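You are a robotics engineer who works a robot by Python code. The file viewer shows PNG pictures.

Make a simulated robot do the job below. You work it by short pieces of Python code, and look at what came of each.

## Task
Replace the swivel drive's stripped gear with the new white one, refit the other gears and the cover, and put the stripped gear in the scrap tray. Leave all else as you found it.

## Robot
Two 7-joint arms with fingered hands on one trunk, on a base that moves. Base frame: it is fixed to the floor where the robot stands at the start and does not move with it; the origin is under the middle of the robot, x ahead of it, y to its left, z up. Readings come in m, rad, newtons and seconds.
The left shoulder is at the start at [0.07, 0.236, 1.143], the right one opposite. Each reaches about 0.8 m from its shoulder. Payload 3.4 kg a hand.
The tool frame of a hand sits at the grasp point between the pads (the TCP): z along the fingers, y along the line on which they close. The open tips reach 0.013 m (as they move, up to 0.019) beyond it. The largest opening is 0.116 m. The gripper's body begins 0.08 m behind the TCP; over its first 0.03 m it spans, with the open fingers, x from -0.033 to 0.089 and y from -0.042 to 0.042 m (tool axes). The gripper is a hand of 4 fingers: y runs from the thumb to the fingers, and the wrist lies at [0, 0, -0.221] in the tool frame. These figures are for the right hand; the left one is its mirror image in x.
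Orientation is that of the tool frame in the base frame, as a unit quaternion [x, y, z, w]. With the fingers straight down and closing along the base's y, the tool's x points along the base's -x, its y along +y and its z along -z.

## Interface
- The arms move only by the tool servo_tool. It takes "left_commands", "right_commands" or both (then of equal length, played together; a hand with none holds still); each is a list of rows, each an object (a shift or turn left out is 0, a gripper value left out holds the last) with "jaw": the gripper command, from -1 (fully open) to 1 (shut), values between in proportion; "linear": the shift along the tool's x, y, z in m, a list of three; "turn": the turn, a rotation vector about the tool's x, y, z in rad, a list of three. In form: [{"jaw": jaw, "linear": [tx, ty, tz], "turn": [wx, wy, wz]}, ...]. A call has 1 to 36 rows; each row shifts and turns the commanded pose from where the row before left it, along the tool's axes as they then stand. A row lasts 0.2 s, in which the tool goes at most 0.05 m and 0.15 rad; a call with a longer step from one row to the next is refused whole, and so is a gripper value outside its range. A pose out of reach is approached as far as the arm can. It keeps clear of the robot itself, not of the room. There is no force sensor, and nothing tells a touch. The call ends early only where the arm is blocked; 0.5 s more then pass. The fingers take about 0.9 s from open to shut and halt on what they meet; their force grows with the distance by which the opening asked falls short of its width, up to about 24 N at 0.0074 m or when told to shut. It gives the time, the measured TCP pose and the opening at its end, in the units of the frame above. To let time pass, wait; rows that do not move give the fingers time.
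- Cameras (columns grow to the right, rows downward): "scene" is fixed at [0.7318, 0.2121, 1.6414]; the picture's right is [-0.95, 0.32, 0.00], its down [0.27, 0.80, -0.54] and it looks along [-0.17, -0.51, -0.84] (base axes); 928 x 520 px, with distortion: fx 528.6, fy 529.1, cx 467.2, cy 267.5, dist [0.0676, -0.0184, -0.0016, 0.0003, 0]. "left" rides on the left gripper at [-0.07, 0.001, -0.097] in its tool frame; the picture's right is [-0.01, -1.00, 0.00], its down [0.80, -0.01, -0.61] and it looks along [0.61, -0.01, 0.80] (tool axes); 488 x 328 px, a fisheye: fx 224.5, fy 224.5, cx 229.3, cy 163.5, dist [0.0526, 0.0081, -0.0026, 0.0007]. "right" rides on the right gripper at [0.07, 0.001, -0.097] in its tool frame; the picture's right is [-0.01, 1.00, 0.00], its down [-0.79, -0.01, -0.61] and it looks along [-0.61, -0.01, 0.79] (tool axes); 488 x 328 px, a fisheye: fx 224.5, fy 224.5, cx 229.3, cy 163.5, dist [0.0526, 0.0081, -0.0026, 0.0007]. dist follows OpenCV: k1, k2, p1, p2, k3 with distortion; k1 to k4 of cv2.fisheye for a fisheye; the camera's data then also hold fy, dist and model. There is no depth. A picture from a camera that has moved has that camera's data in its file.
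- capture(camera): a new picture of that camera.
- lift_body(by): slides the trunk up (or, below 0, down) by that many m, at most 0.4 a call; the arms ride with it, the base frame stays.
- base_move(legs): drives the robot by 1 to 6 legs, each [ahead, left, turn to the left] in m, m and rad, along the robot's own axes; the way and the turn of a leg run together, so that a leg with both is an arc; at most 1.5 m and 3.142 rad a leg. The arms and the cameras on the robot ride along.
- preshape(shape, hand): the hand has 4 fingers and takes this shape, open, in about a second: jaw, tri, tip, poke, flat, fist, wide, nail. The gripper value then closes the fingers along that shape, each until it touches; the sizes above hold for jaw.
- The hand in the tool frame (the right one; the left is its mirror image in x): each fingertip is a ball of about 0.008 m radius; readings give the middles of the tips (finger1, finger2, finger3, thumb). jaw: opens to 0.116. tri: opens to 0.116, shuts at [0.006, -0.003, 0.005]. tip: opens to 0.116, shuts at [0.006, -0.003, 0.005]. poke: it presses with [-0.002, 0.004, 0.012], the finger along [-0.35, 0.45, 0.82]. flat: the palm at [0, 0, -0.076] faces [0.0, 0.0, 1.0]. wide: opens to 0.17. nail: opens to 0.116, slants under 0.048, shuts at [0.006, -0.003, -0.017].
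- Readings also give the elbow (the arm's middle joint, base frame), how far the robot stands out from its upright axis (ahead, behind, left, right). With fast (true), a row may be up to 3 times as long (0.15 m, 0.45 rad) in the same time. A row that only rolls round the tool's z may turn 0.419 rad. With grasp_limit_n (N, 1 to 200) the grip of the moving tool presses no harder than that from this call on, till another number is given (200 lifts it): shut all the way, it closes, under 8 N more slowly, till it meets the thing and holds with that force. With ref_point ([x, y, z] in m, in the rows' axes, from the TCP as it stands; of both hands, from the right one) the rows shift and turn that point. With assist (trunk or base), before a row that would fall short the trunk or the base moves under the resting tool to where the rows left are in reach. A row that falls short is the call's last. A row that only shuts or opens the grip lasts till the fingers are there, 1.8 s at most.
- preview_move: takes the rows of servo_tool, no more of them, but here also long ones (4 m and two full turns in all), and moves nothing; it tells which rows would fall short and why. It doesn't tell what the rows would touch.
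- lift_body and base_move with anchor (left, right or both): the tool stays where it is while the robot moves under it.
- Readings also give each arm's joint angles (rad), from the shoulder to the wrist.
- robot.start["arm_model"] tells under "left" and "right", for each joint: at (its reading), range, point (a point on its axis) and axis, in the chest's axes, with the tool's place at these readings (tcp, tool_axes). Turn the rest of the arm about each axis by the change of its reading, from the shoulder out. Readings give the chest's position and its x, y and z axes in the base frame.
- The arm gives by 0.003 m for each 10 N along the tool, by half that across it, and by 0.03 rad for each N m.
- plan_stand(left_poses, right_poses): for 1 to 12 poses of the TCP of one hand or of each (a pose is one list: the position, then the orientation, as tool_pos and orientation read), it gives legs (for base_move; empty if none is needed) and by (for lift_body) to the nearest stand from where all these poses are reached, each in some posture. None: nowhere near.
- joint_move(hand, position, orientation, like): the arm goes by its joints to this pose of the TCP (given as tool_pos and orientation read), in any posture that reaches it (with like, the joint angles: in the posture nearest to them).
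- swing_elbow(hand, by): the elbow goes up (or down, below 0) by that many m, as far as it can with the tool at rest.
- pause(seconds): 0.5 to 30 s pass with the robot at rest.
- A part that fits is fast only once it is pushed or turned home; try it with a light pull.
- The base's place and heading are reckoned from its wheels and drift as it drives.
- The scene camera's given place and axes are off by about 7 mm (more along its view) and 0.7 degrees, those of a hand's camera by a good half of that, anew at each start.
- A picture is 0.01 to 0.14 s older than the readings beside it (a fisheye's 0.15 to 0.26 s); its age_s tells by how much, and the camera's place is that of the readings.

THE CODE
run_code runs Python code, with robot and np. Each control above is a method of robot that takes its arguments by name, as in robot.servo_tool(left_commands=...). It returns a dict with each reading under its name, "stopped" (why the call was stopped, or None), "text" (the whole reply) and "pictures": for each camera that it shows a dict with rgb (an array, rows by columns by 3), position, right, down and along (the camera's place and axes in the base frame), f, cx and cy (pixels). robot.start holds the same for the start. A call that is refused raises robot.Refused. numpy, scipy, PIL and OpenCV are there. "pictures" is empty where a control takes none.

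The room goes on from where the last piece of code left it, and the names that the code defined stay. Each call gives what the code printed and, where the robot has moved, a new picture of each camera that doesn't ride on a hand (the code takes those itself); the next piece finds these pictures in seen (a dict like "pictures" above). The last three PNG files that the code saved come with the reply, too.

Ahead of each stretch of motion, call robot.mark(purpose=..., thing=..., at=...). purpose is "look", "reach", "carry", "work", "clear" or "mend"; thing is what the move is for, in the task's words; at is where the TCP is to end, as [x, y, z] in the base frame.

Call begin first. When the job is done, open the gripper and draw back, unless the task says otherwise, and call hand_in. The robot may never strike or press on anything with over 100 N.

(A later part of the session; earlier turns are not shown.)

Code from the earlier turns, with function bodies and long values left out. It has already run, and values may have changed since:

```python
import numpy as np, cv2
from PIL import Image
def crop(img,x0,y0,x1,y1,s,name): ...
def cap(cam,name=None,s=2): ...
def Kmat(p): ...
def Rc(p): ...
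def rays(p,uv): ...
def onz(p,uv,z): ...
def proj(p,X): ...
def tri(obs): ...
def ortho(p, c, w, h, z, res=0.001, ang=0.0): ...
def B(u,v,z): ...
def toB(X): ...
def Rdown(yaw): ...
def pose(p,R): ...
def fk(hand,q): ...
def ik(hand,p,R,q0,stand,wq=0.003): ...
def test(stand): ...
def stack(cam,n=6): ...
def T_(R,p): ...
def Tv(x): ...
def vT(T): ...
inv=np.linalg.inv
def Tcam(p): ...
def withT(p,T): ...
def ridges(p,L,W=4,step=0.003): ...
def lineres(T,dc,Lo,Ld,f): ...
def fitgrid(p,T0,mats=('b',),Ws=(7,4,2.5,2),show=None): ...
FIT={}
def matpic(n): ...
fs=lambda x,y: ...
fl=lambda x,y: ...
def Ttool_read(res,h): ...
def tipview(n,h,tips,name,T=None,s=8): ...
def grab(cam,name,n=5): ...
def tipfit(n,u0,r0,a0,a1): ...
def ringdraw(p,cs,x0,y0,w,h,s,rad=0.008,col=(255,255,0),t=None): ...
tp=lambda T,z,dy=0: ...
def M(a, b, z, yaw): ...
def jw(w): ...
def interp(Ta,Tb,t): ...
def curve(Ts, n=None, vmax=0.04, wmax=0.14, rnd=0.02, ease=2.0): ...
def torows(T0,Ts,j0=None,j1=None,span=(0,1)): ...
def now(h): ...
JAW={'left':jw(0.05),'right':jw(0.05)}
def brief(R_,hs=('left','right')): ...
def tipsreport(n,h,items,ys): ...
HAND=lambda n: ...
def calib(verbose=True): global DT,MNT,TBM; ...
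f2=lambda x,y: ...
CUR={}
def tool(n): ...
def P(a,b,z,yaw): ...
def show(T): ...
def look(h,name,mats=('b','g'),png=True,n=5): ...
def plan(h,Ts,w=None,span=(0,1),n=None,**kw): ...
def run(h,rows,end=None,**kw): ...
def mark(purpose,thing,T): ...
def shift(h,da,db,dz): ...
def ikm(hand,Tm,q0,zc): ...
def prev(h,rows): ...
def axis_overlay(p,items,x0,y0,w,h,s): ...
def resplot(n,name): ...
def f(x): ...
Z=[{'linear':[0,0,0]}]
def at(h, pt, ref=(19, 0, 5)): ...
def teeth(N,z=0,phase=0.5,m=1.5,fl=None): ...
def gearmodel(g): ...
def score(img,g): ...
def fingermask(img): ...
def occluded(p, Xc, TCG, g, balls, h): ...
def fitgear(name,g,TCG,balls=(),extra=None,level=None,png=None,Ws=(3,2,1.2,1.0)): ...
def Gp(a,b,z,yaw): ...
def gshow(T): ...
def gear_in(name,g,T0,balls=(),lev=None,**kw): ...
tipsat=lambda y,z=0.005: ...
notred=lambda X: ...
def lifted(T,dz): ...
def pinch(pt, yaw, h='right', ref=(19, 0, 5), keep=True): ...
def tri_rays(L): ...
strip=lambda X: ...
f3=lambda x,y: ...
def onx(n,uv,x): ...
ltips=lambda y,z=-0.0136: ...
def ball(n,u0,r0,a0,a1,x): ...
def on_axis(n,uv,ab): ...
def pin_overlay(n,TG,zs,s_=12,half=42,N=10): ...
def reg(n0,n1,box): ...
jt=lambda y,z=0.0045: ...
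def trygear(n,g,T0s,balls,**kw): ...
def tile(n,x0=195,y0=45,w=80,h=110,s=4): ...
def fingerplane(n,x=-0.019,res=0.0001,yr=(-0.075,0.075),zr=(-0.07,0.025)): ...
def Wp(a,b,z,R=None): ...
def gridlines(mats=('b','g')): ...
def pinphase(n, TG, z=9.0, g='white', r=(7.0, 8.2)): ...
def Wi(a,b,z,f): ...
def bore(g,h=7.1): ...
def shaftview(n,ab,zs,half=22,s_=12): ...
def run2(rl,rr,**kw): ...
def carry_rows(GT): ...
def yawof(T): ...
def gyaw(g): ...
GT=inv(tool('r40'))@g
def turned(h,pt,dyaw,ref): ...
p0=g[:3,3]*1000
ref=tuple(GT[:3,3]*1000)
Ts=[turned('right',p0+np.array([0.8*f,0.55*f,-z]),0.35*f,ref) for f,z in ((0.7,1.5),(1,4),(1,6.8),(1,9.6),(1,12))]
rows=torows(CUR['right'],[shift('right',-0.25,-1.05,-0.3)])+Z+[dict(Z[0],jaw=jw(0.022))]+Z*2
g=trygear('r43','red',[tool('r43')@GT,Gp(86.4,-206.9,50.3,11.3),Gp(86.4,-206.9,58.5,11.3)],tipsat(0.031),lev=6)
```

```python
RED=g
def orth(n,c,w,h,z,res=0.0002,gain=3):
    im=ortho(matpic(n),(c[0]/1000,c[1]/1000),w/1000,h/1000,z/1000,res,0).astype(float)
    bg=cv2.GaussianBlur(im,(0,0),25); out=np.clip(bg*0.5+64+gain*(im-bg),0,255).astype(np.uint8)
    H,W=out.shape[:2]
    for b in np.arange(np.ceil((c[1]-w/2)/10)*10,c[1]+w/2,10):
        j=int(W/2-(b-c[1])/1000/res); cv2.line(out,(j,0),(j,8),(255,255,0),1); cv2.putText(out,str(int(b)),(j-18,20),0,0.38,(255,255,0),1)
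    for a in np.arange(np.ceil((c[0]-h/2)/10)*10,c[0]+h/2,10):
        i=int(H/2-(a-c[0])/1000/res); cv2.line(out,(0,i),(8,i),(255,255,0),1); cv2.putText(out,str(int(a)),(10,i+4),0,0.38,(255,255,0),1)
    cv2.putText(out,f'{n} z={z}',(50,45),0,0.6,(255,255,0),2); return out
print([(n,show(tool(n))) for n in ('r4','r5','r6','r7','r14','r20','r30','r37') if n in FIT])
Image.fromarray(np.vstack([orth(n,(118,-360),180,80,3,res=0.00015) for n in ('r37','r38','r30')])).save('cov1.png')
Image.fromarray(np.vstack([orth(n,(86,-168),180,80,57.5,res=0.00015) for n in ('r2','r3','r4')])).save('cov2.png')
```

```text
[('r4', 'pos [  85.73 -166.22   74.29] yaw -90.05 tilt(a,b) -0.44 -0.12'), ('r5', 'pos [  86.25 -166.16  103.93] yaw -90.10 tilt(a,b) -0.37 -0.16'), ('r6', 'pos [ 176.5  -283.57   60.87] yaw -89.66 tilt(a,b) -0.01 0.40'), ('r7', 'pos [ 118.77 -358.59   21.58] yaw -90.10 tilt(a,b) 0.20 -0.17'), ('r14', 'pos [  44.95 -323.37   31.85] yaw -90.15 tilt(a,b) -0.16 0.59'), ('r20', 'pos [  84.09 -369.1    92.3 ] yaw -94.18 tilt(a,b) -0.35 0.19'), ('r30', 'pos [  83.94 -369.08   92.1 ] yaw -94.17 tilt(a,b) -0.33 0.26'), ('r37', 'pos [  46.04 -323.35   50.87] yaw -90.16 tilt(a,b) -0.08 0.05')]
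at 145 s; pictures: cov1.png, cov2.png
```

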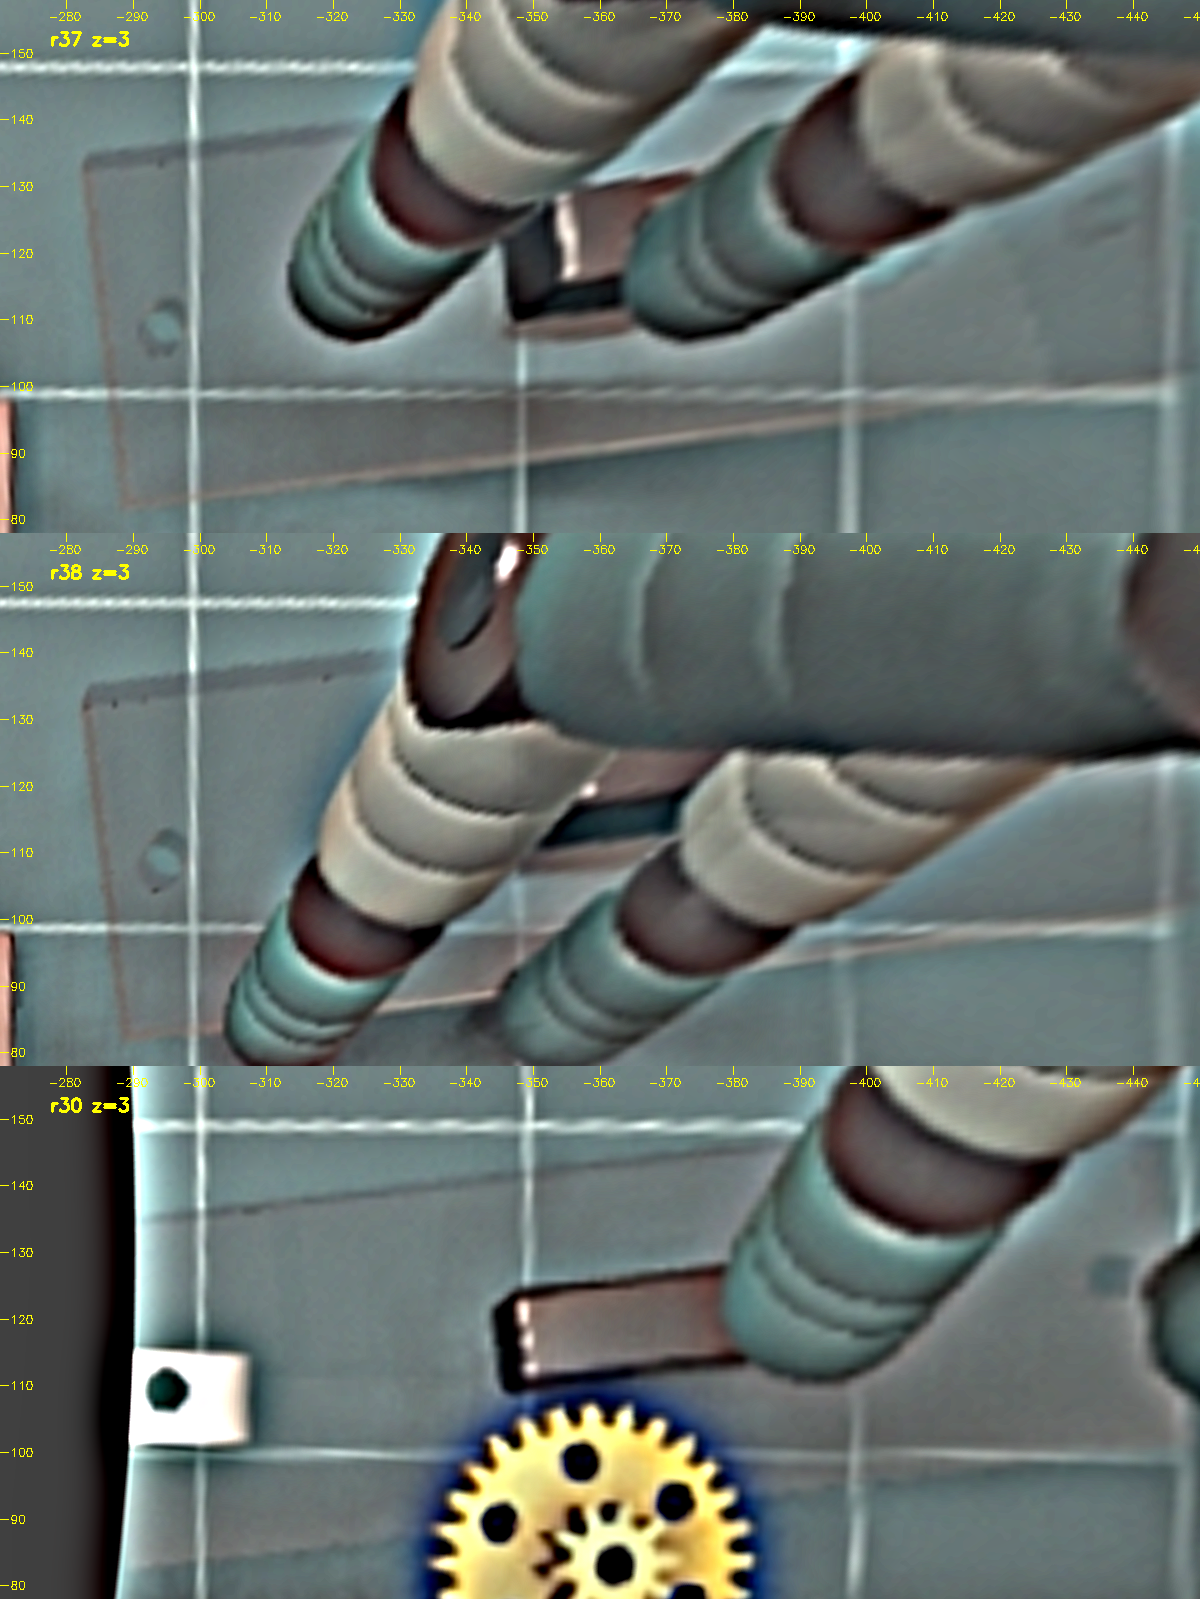

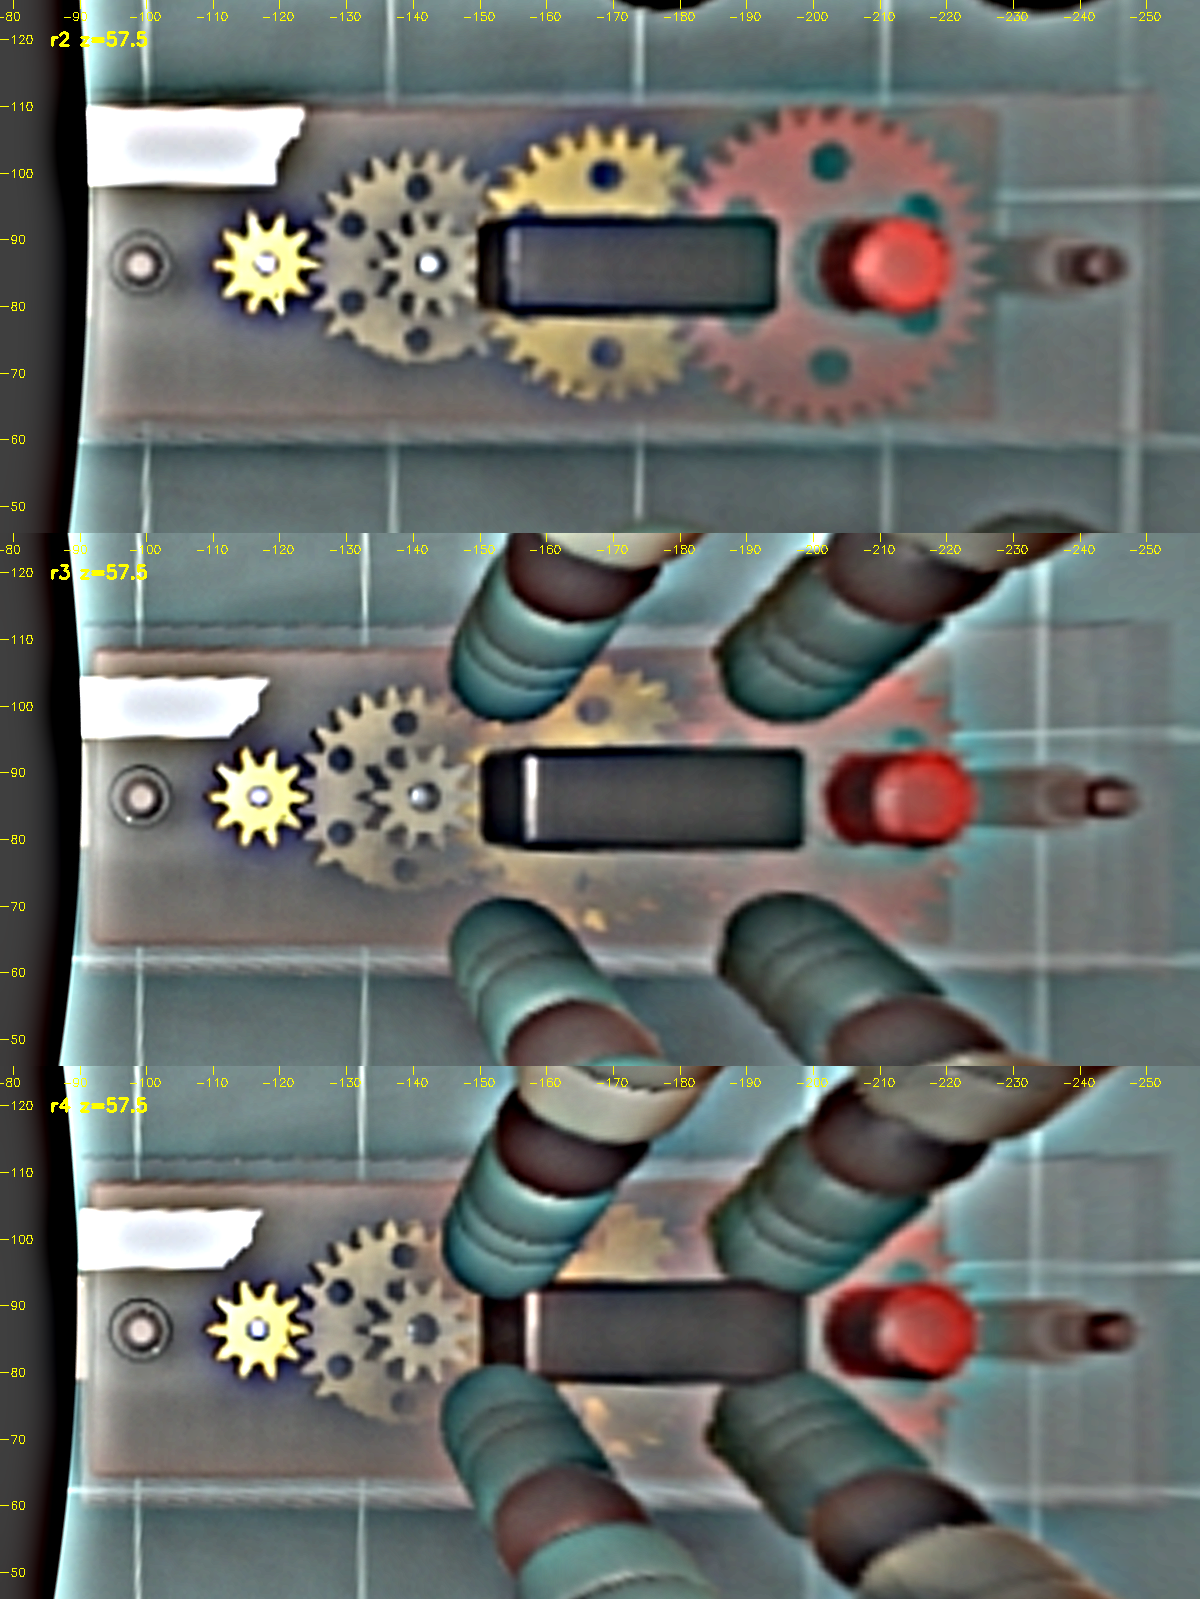

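```python
CV=Gp(117.7,-365.3,3.0,7.05)   # cover frame: plate top, midway between the pin holes
pt=(CV@np.array([0,0.0045,0.0103+0.004,1]))[:3]*1000
G1=pinch(pt,-82.95,'right',ref=(-19,0.3,4.8)); print(show(G1))
W1=shift('right',3,-30,9); W2=interp(CUR['right'],G1,0.8); W2[2,3]=0.072; W3=lifted(G1,26)
c=curve([CUR['right'],W1,W2,W3,G1],vmax=0.035,rnd=0.012,ease=3)
for T in c: print(np.round(T[:3,3]*1000,1),end=' ')
rows=torows(CUR['right'],c,JAW['right'],jw(0.023),(0.35,0.75))+Z*2
if prev('right',rows+torows(G1,[lifted(G1,-5)])):
    mark('reach','cover',lifted(G1,-4))
    R_=run('right',rows)
    look('right','r44')
    Image.fromarray(orth('r44',(118,-360),180,80,3,res=0.00013)).save('cov3.png')
```

```text
pos [ 114.52 -342.02   22.13] yaw -82.95 tilt(a,b) -0.07 0.09
[  86.6 -231.1   76. ] [  88.1 -246.2   80.5] [  93.8 -271.1   80.7] [ 103.1 -300.8   75.3] [ 110.9 -327.4   63.2] [ 114.3 -341.3   42.8] [ 114.5 -342.    27.4] [ 114.5 -342.    22.1] preview: every row is in reach
t 147.4 stopped None
right tcp(mat mm) [ 114.  -340.5   21.3] w 0.0237 q [-1.148, 2.339, 0.646, 1.571, 1.918, -0.99, 0.028] elbow [-0.1229 -0.3761  1.2073]
   tips [[0.0194, 0.0196, 0.0041], [-0.0183, 0.0192, 0.0046], [-0.0192, -0.02, 0.0042], [0.0189, -0.0204, 0.0043]]
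r44 n 435 rms 0.16 | grid pos [ 114.73 -341.93   21.65] yaw -82.97 tilt(a,b) -0.11 -0.03 | reading pos [ 114.76 -341.07   21.11] yaw -82.99 tilt(a,b) -0.22 0.07
at 147 s; pictures: scene, r44.png, cov3.png
```

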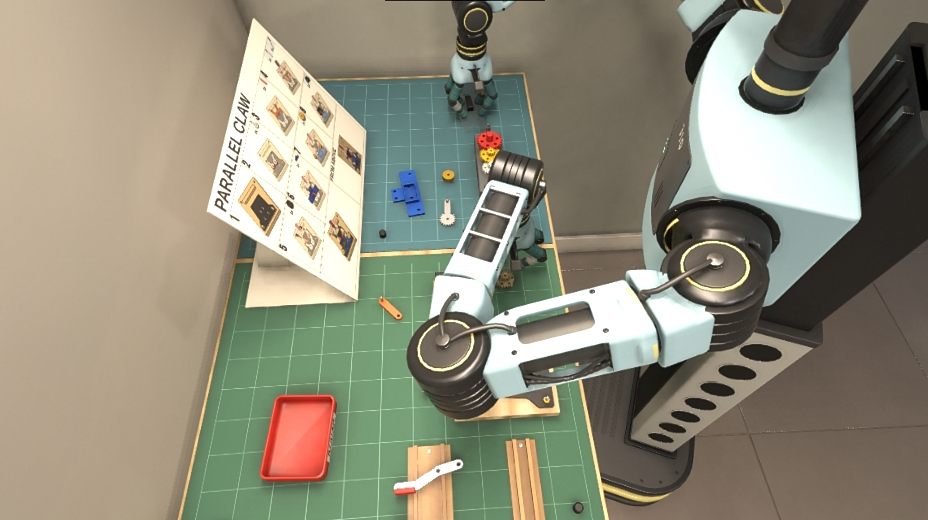

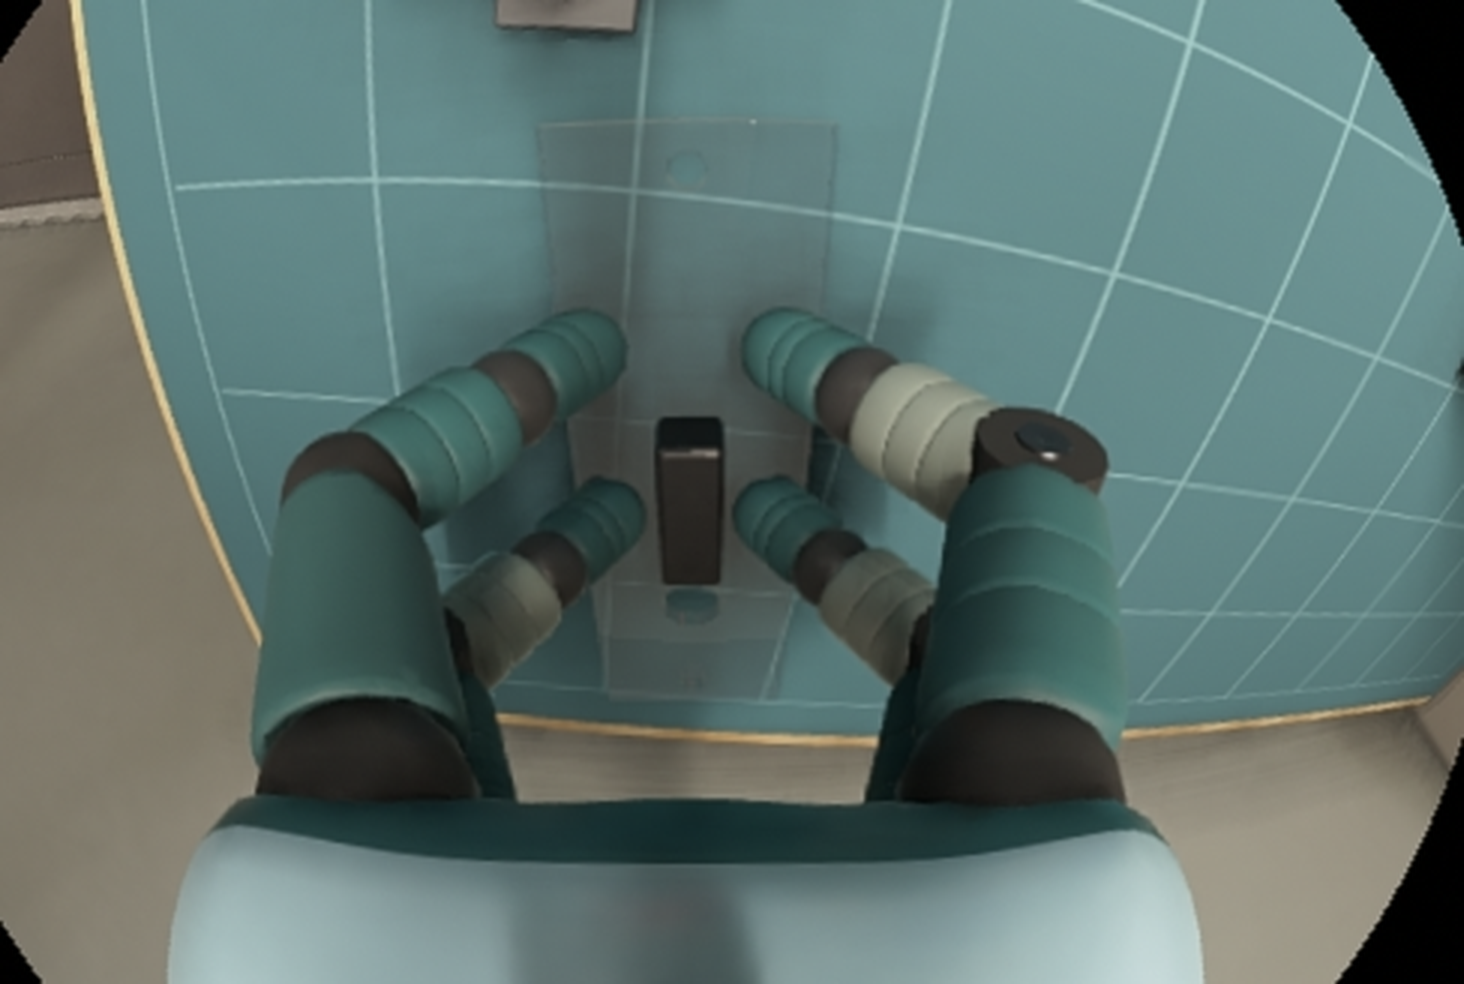

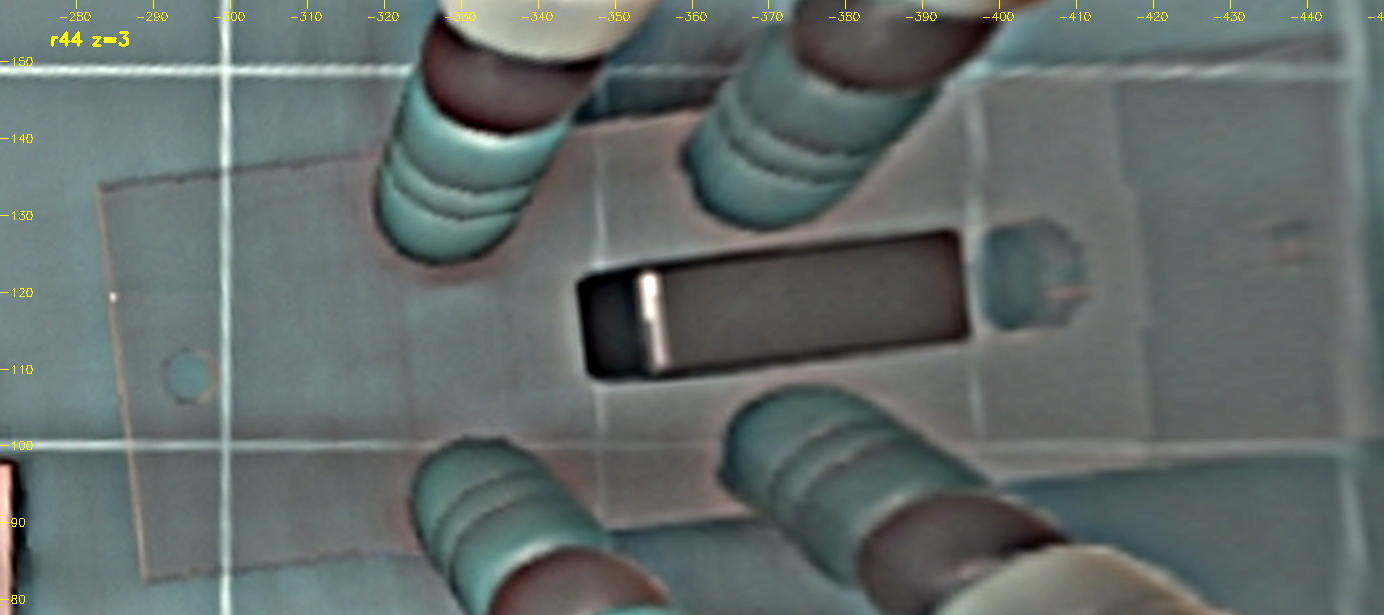

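```python
rows=torows(CUR['right'],[shift('right',0,0,-2.2),shift('right',0,0,-3.9)]); rows[0]['jaw']=jw(0.016); rows+=Z+[{'jaw':1.0}]+Z
if prev('right',rows):
    R_=run('right',rows,grasp_limit_n=8)
    look('right','r45')
    Image.fromarray(orth('r45',(118,-360),180,80,3,res=0.00013)).save('cov4.png')
```

```text
preview: every row is in reach
t 153.4 stopped None
right tcp(mat mm) [ 114.4 -340.    19. ] w 0.0151 q [-1.159, 2.344, 0.646, 1.566, 1.918, -0.981, 0.03] elbow [-0.125  -0.3764  1.2043]
   tips [[0.0188, 0.0054, 0.0007], [-0.0199, 0.0131, 0.0024], [-0.0187, -0.0132, 0.0033], [0.0187, -0.0101, 0.0024]]
r45 n 448 rms 0.16 | grid pos [ 115.24 -341.6    17.38] yaw -82.95 tilt(a,b) -0.20 0.11 | reading pos [ 114.82 -338.99   18.75] yaw -82.93 tilt(a,b) -0.28 0.12
at 155 s; pictures: scene, r45.png, cov4.png
```

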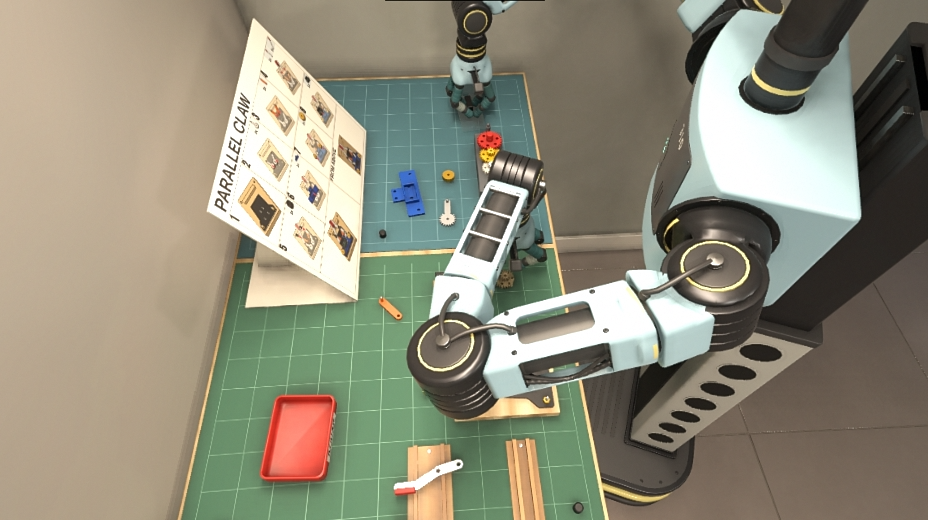

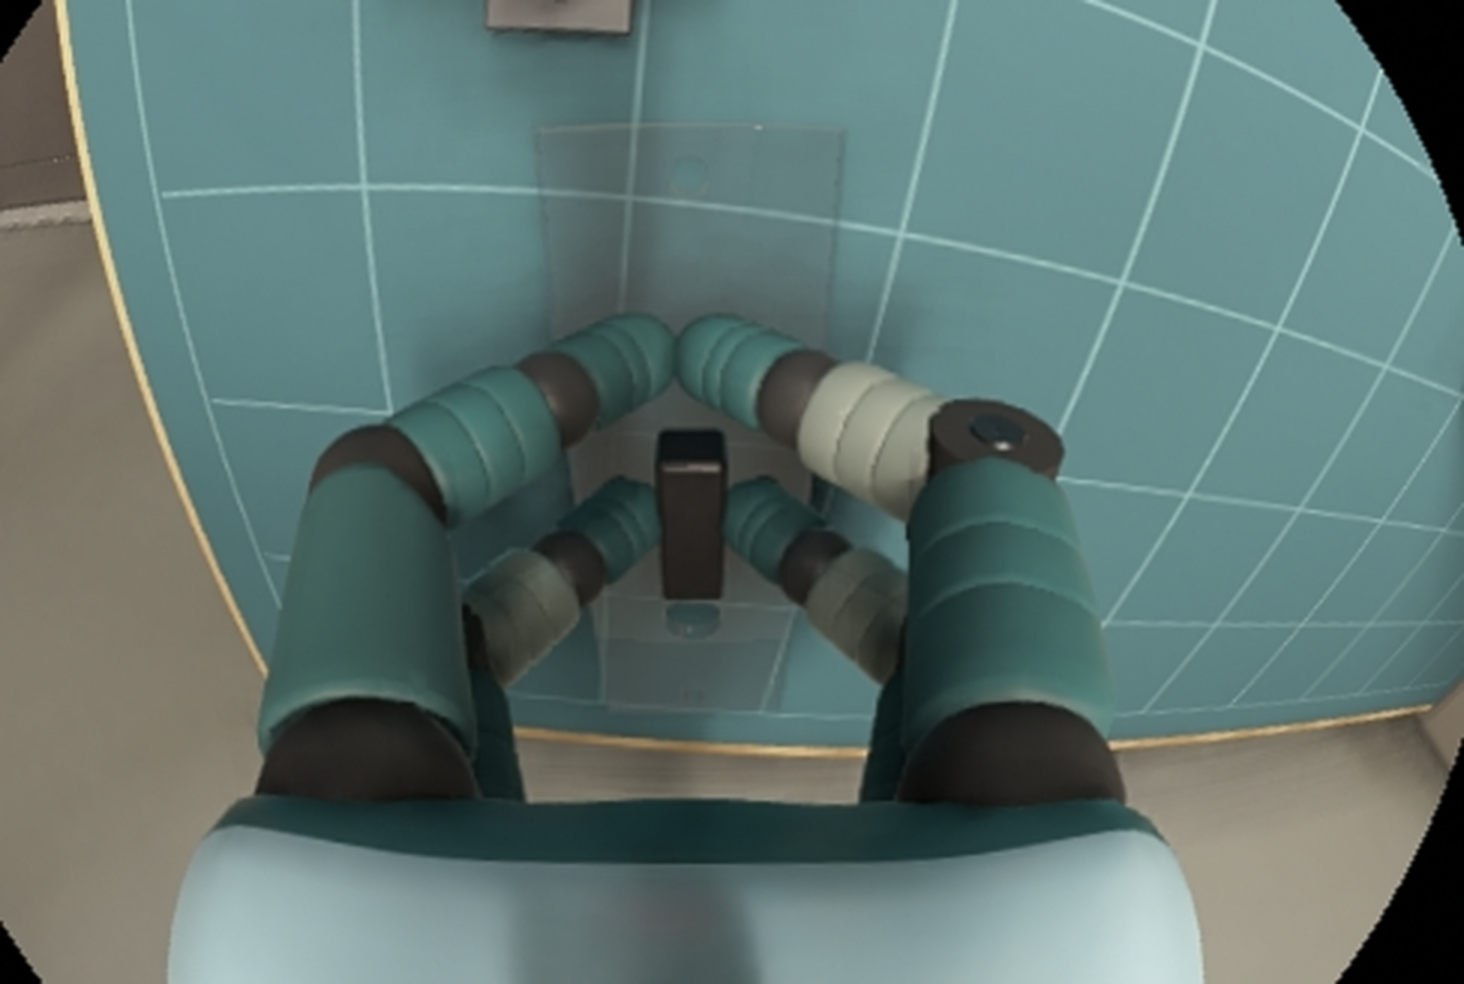

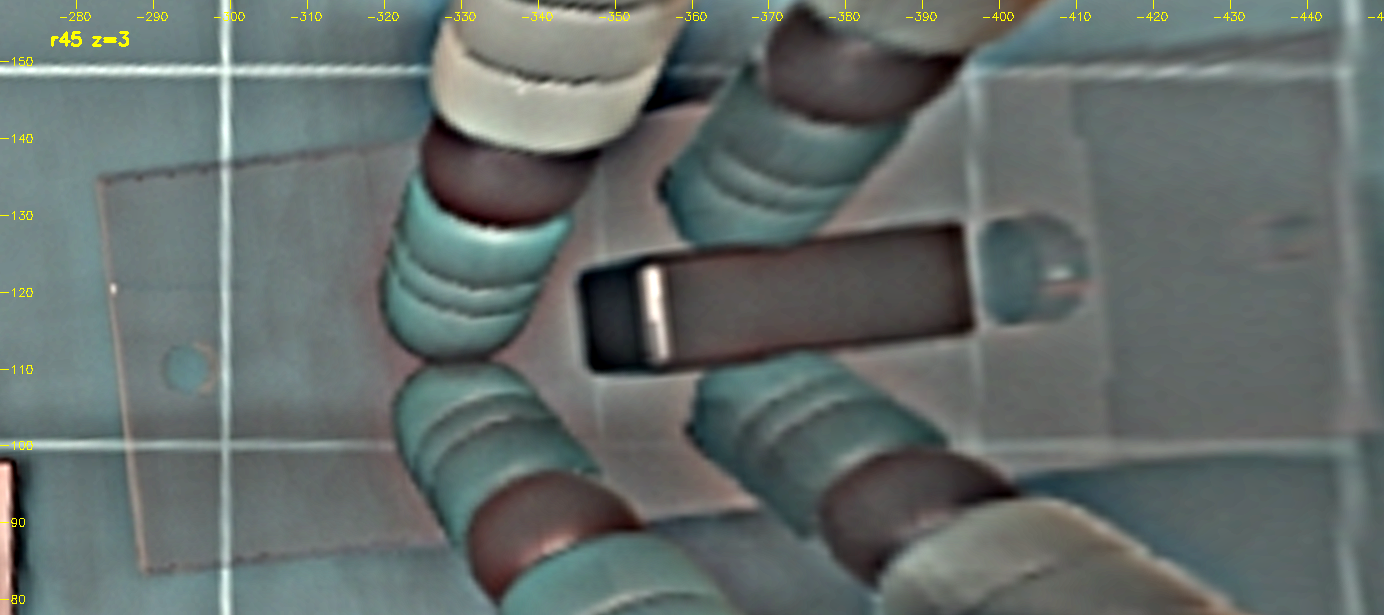

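```python
CV=Gp(118.7,-365.3,3.0,7.05); CT=inv(tool('r45'))@CV; print(np.round(CT[:3,3]*1000,2))
def coverlines():
    L=[]
    def seg(p,q,n=14): L.append(np.linspace(p,q,n))
    for z in (0,):
        seg((-26,80.3,z),(26,80.3,z)); seg((-26,-80.3,z),(26,-80.3,z),8); seg((-26,80.3,z),(-26,-80.3,z),30); seg((26,80.3,z),(26,-80.3,z),30)
    an=np.linspace(0,2*np.pi,14,endpoint=False)
    for y,r in ((71,3.3),(-71,3.3),(-36.9,7.3)): L.append(np.c_[r*np.cos(an),y+r*np.sin(an),0*an])
    seg((-6,18.7,0),(6,18.7,0),5); seg((-6,-18.7,13.5),(6,-18.7,13.5),5); seg((-6,18.7,13.5),(-6,-18.7,13.5),8); seg((6,18.7,13.5),(6,-18.7,13.5),8)
    return np.vstack(L)/1000
def cover_overlay(n,TC,s_=5,box=(165,15,300,255),gain=2.0):
    p=matpic(n); x0,y0,x1,y1=box
    im=cv2.resize(p['rgb'][y0:y1,x0:x1],None,fx=s_,fy=s_,interpolation=cv2.INTER_CUBIC).astype(float); bg=cv2.GaussianBlur(im,(0,0),20); im=np.clip(bg*0.7+40+gain*(im-bg),0,255).astype(np.uint8).copy()
    for q in proj(p,coverlines()@TC[:3,:3].T+TC[:3,3]): cv2.circle(im,(int((q[0]-x0+.5)*s_),int((q[1]-y0+.5)*s_)),1,(255,255,0),-1)
    cv2.putText(im,n,(5,20),0,0.7,(255,255,0),2); return im
mark('carry','cover',P(86.2,-146.5,72,-90))
rows=torows(CUR['right'],[shift('right',0,0,z) for z in (3,10,22,34,42)])+Z
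R_=run('right',rows)
look('right','r46',png=False)
Image.fromarray(np.hstack([cover_overlay(n,tool(n)@CT) for n in ('r45','r46')])).save('cov5.png')
```

```text
[-23.98   0.57  14.32]
t 156.6 stopped None
right tcp(mat mm) [ 114.3 -340.7   61.6] w 0.015 q [-1.054, 2.311, 0.656, 1.604, 1.941, -1.075, 0.021] elbow [-0.1391 -0.3752  1.2232]
   tips [[0.0188, 0.0054, 0.0007], [-0.0199, 0.0131, 0.0024], [-0.0187, -0.0132, 0.0033], [0.0187, -0.0101, 0.0024]]
r46 n 468 rms 0.16 | grid pos [ 115.43 -342.59   60.2 ] yaw -82.94 tilt(a,b) -0.18 0.05 | reading pos [ 114.92 -340.27   60.74] yaw -82.97 tilt(a,b) -0.27 0.13
at 158 s; pictures: scene, cov5.png
```

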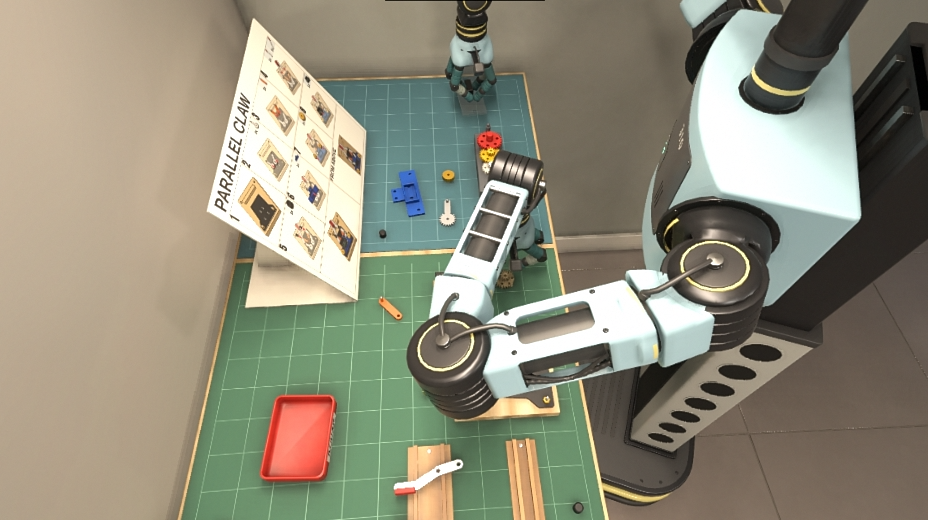

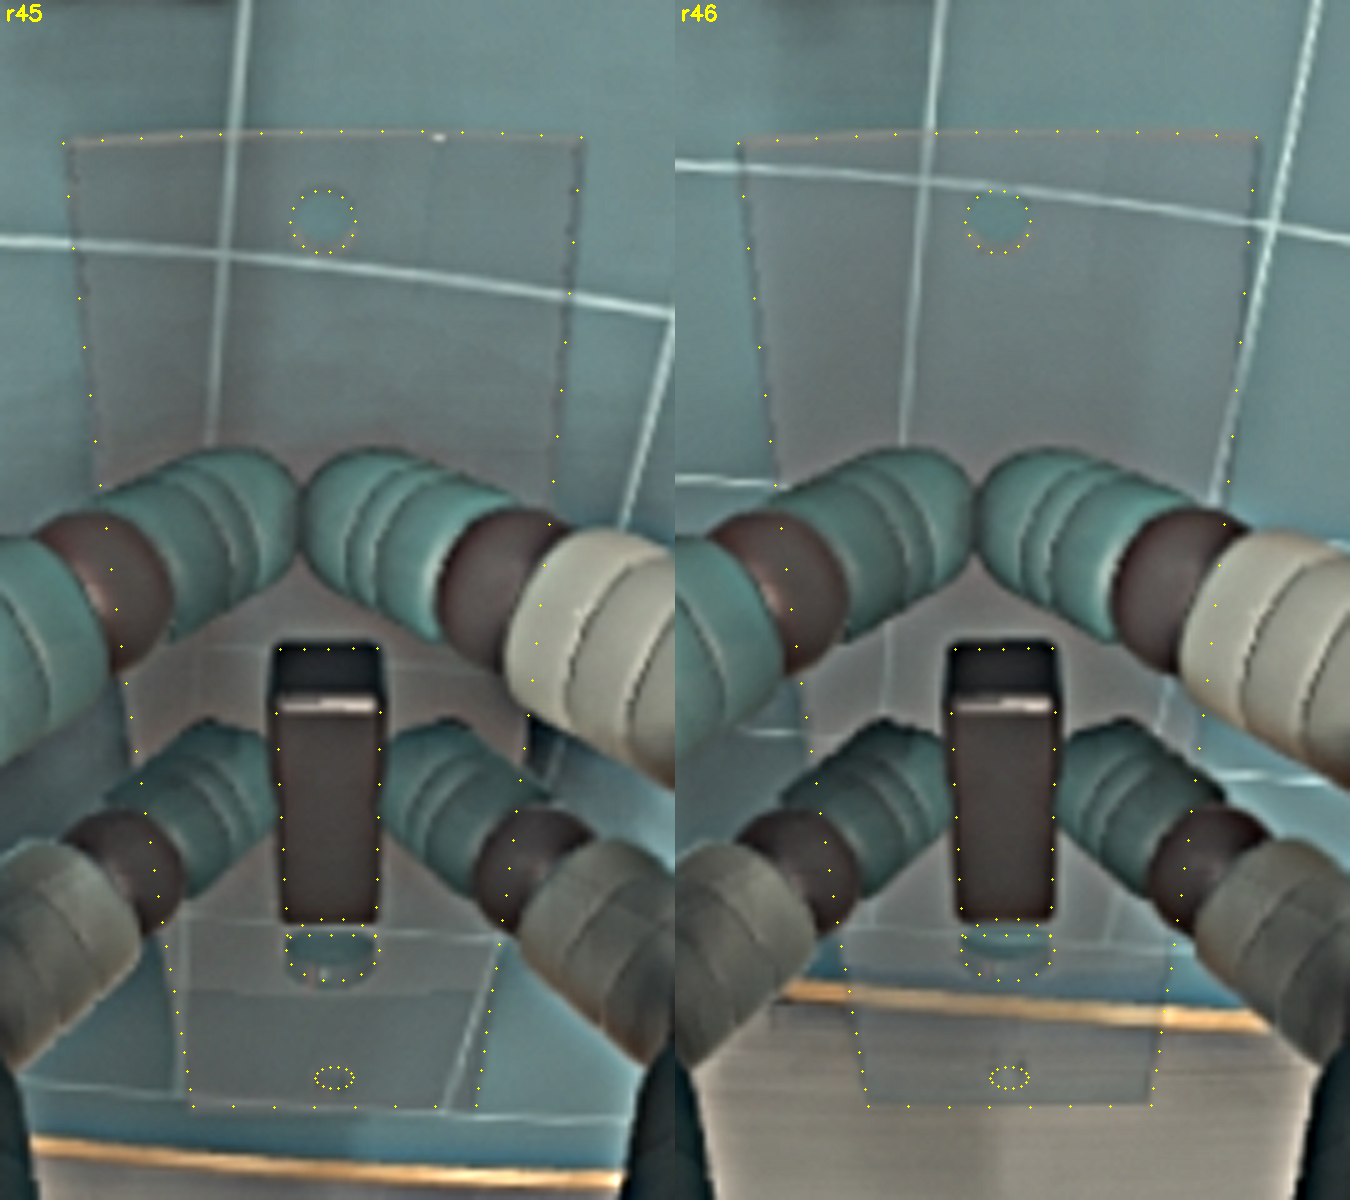

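```python
def place_cover(a,b,z,yaw=0.0):
    return pinch((a,b,z),yawof(CUR['right'])-gyaw(CUR['right']@CT)+yaw,'right',ref=tuple(CT[:3,3]*1000))
HV=place_cover(86.3,-170.1,75.0); print(show(HV),gshow(HV@CT))
W1=shift('right',0,6,34); W2=interp(CUR['right'],HV,0.3); W2[2,3]=0.099; W3=HV.copy(); W3[2,3]=0.099
c=curve([CUR['right'],W1,W2,W3,HV],vmax=0.032,rnd=0.01,ease=3)
for T in c: print(np.round((T@CT@np.array([0,0.0803,-.003,1]))[:3]*1000,1),end=' ')
rows=torows(CUR['right'],c)+Z*2
if prev('right',rows+torows(HV,[lifted(HV,-18)])):
    R_=run('right',rows)
    look('right','r47')
    print(gshow(tool('r47')@CT))
    Image.fromarray(np.hstack([cover_overlay(n,tool(n)@CT) for n in ('r46','r47')])).save('cov6.png')
```

```text
pos [  85.77 -146.14   89.36] yaw -90.00 tilt(a,b) -0.17 0.08 pos [  86.3 -170.1   75. ] yaw 0.00 lean(a,b) -0.01 0.06
[ 109.  -285.8   47.6] [ 109.  -283.2   62.3] [ 107.8 -270.7   77.6] [ 104.  -241.5   80.3] [ 100.4 -212.2   81.6] [  97.1 -182.8   81.6] [  93.7 -153.5   81.6] [  90.3 -124.2   81.6] [ 87.5 -99.8  81.6] [ 86.4 -90.5  76.1] [ 86.3 -89.8  71.9] preview: every row is in reach
t 163.1 stopped None
right tcp(mat mm) [  85.4 -143.5   89.3] w 0.0151 q [-0.944, 2.536, 0.789, 2.066, 1.89, -1.019, 0.791] elbow [-0.0982 -0.3373  1.2647]
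   tips [[0.0188, 0.0054, 0.0007], [-0.0199, 0.0131, 0.0024], [-0.0188, -0.0121, 0.003], [0.0187, -0.0101, 0.0024]]
r47 n 421 rms 0.20 | grid pos [  85.86 -145.57   89.35] yaw -89.93 tilt(a,b) -0.10 0.25 | reading pos [  84.95 -144.32   90.72] yaw -90.01 tilt(a,b) -0.13 0.27
pos [  86.44 -169.48   74.92] yaw 0.07 lean(a,b) -0.09 -0.12
at 164 s; pictures: scene, r47.png, cov6.png
```

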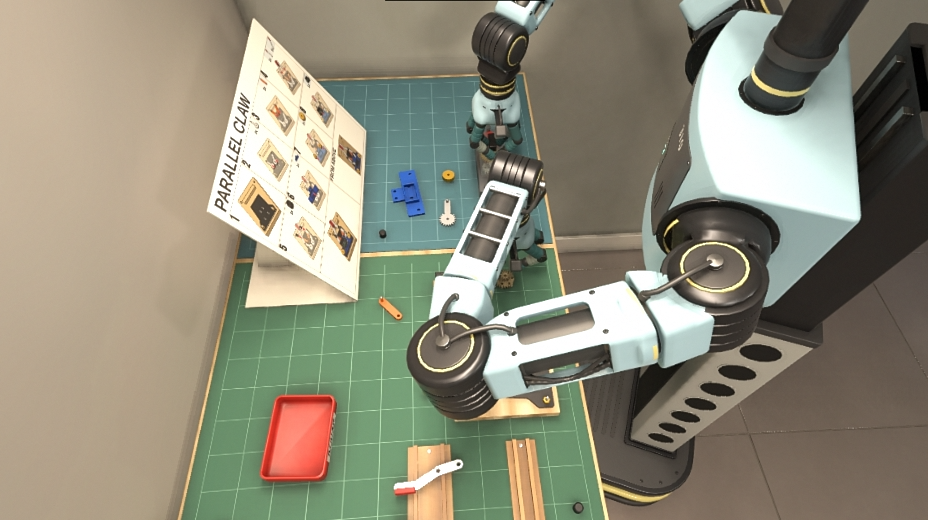

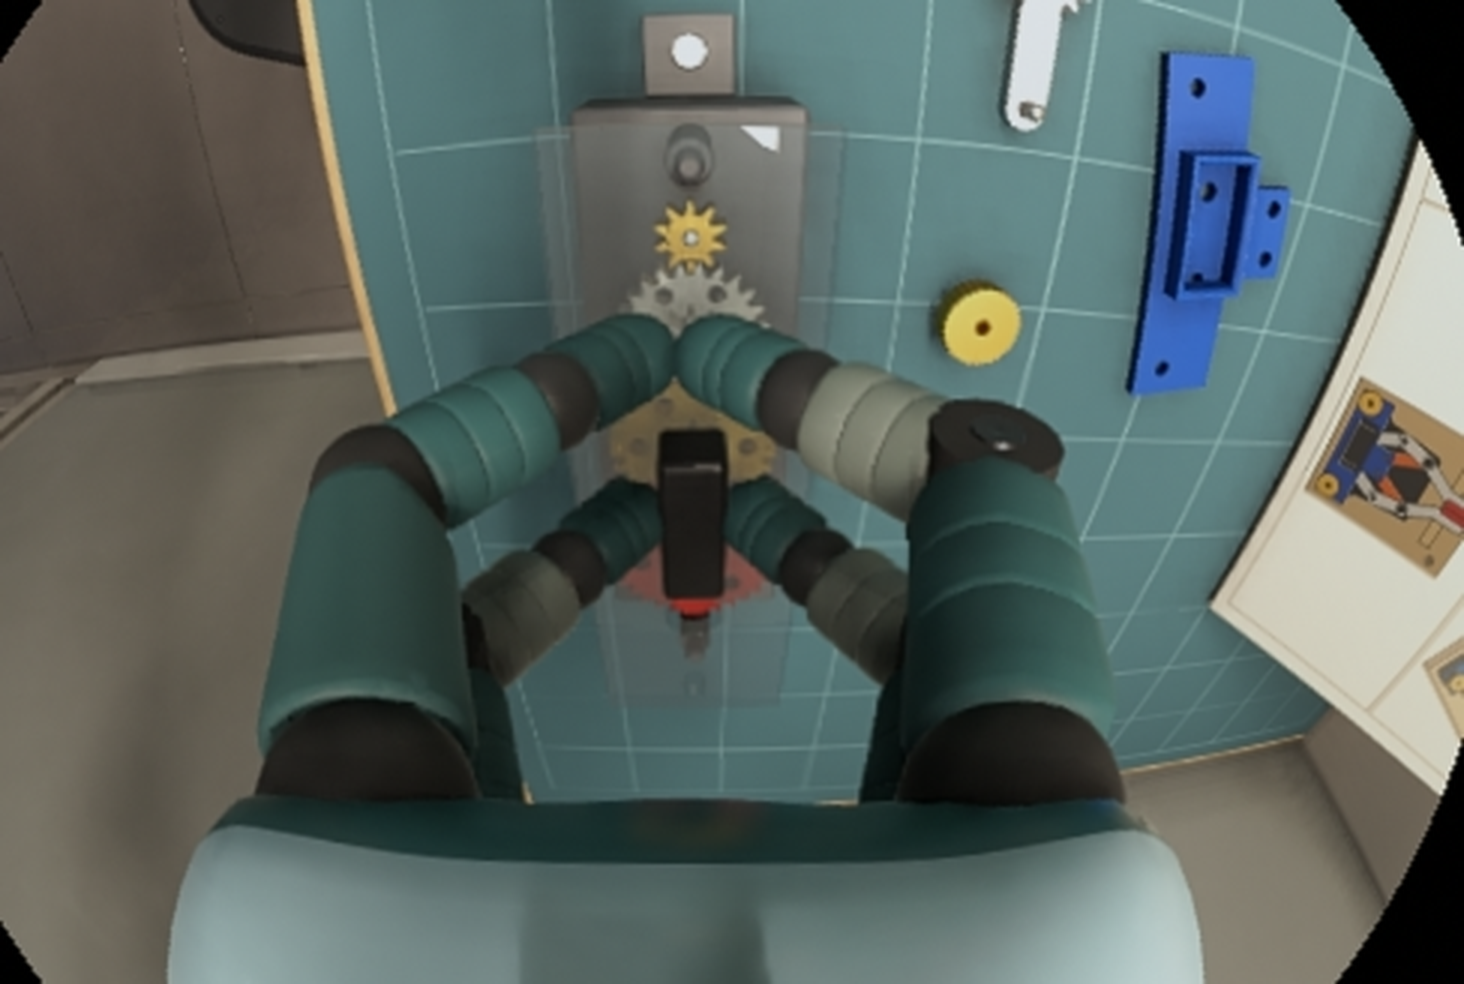

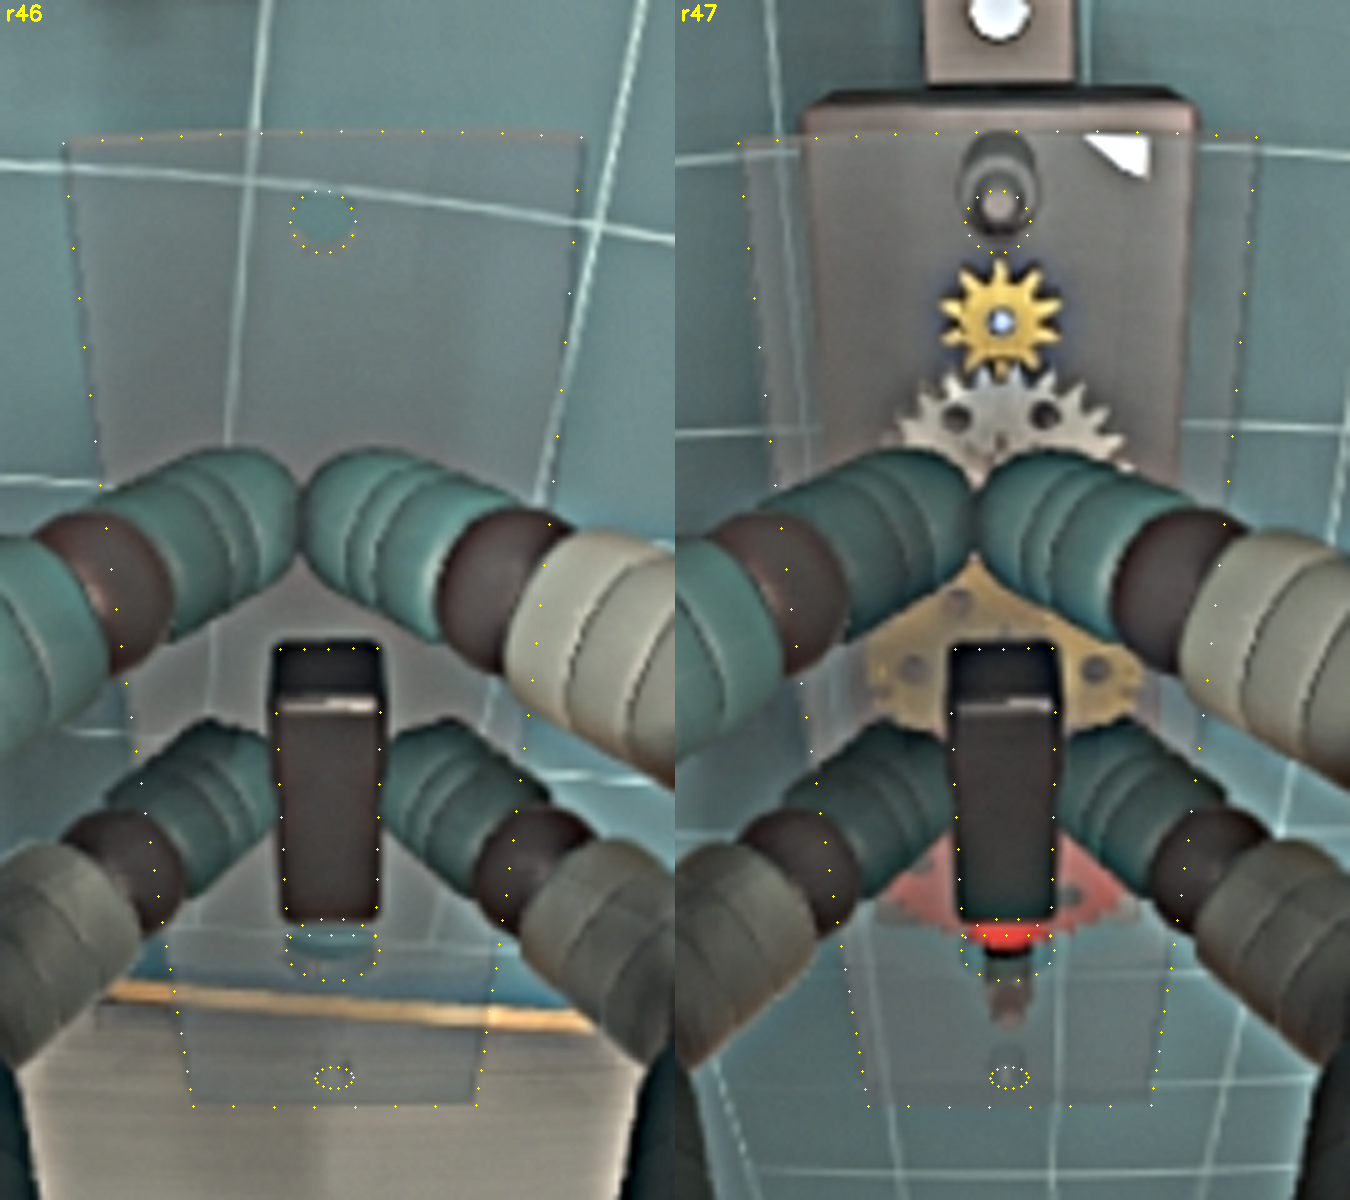

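```python
for z in (60.5,62): print(np.round(onz(matpic('r47'),[np.array([229.3,55.1])],z/1000)*1000,2))
rows=torows(CUR['right'],[shift('right',-0.05,-0.5,-1.8),shift('right',-0.05,-0.55,-4.3),shift('right',-0.05,-0.55,-6.8),shift('right',-0.05,-0.55,-8.8)])+Z
R_=run('right',rows)
look('right','r48',png=False)
print(gshow(tool('r48')@CT))
Image.fromarray(np.hstack([cover_overlay(n,tool(n)@CT) for n in ('r47','r48')])).save('cov7.png')
```

```text
[ 86.37 -99.11  60.5 ]
[ 86.38 -98.84  62.  ]
t 167.6 stopped None
right tcp(mat mm) [  82.9 -145.4   80.8] w 0.0151 q [-0.958, 2.538, 0.775, 2.066, 1.871, -1.0, 0.796] elbow [-0.0965 -0.3386  1.263 ]
   tips [[0.0188, 0.0054, 0.0007], [-0.0199, 0.0131, 0.0024], [-0.0188, -0.0121, 0.003], [0.0187, -0.0101, 0.0024]]
r48 n 422 rms 0.20 | grid pos [  84.68 -147.13   80.72] yaw -89.94 tilt(a,b) -0.09 0.28 | reading pos [  85.12 -146.34   81.59] yaw -90.02 tilt(a,b) -0.04 0.30
pos [  85.26 -171.04   66.28] yaw 0.06 lean(a,b) -0.10 -0.15
at 169 s; pictures: scene, cov7.png
```

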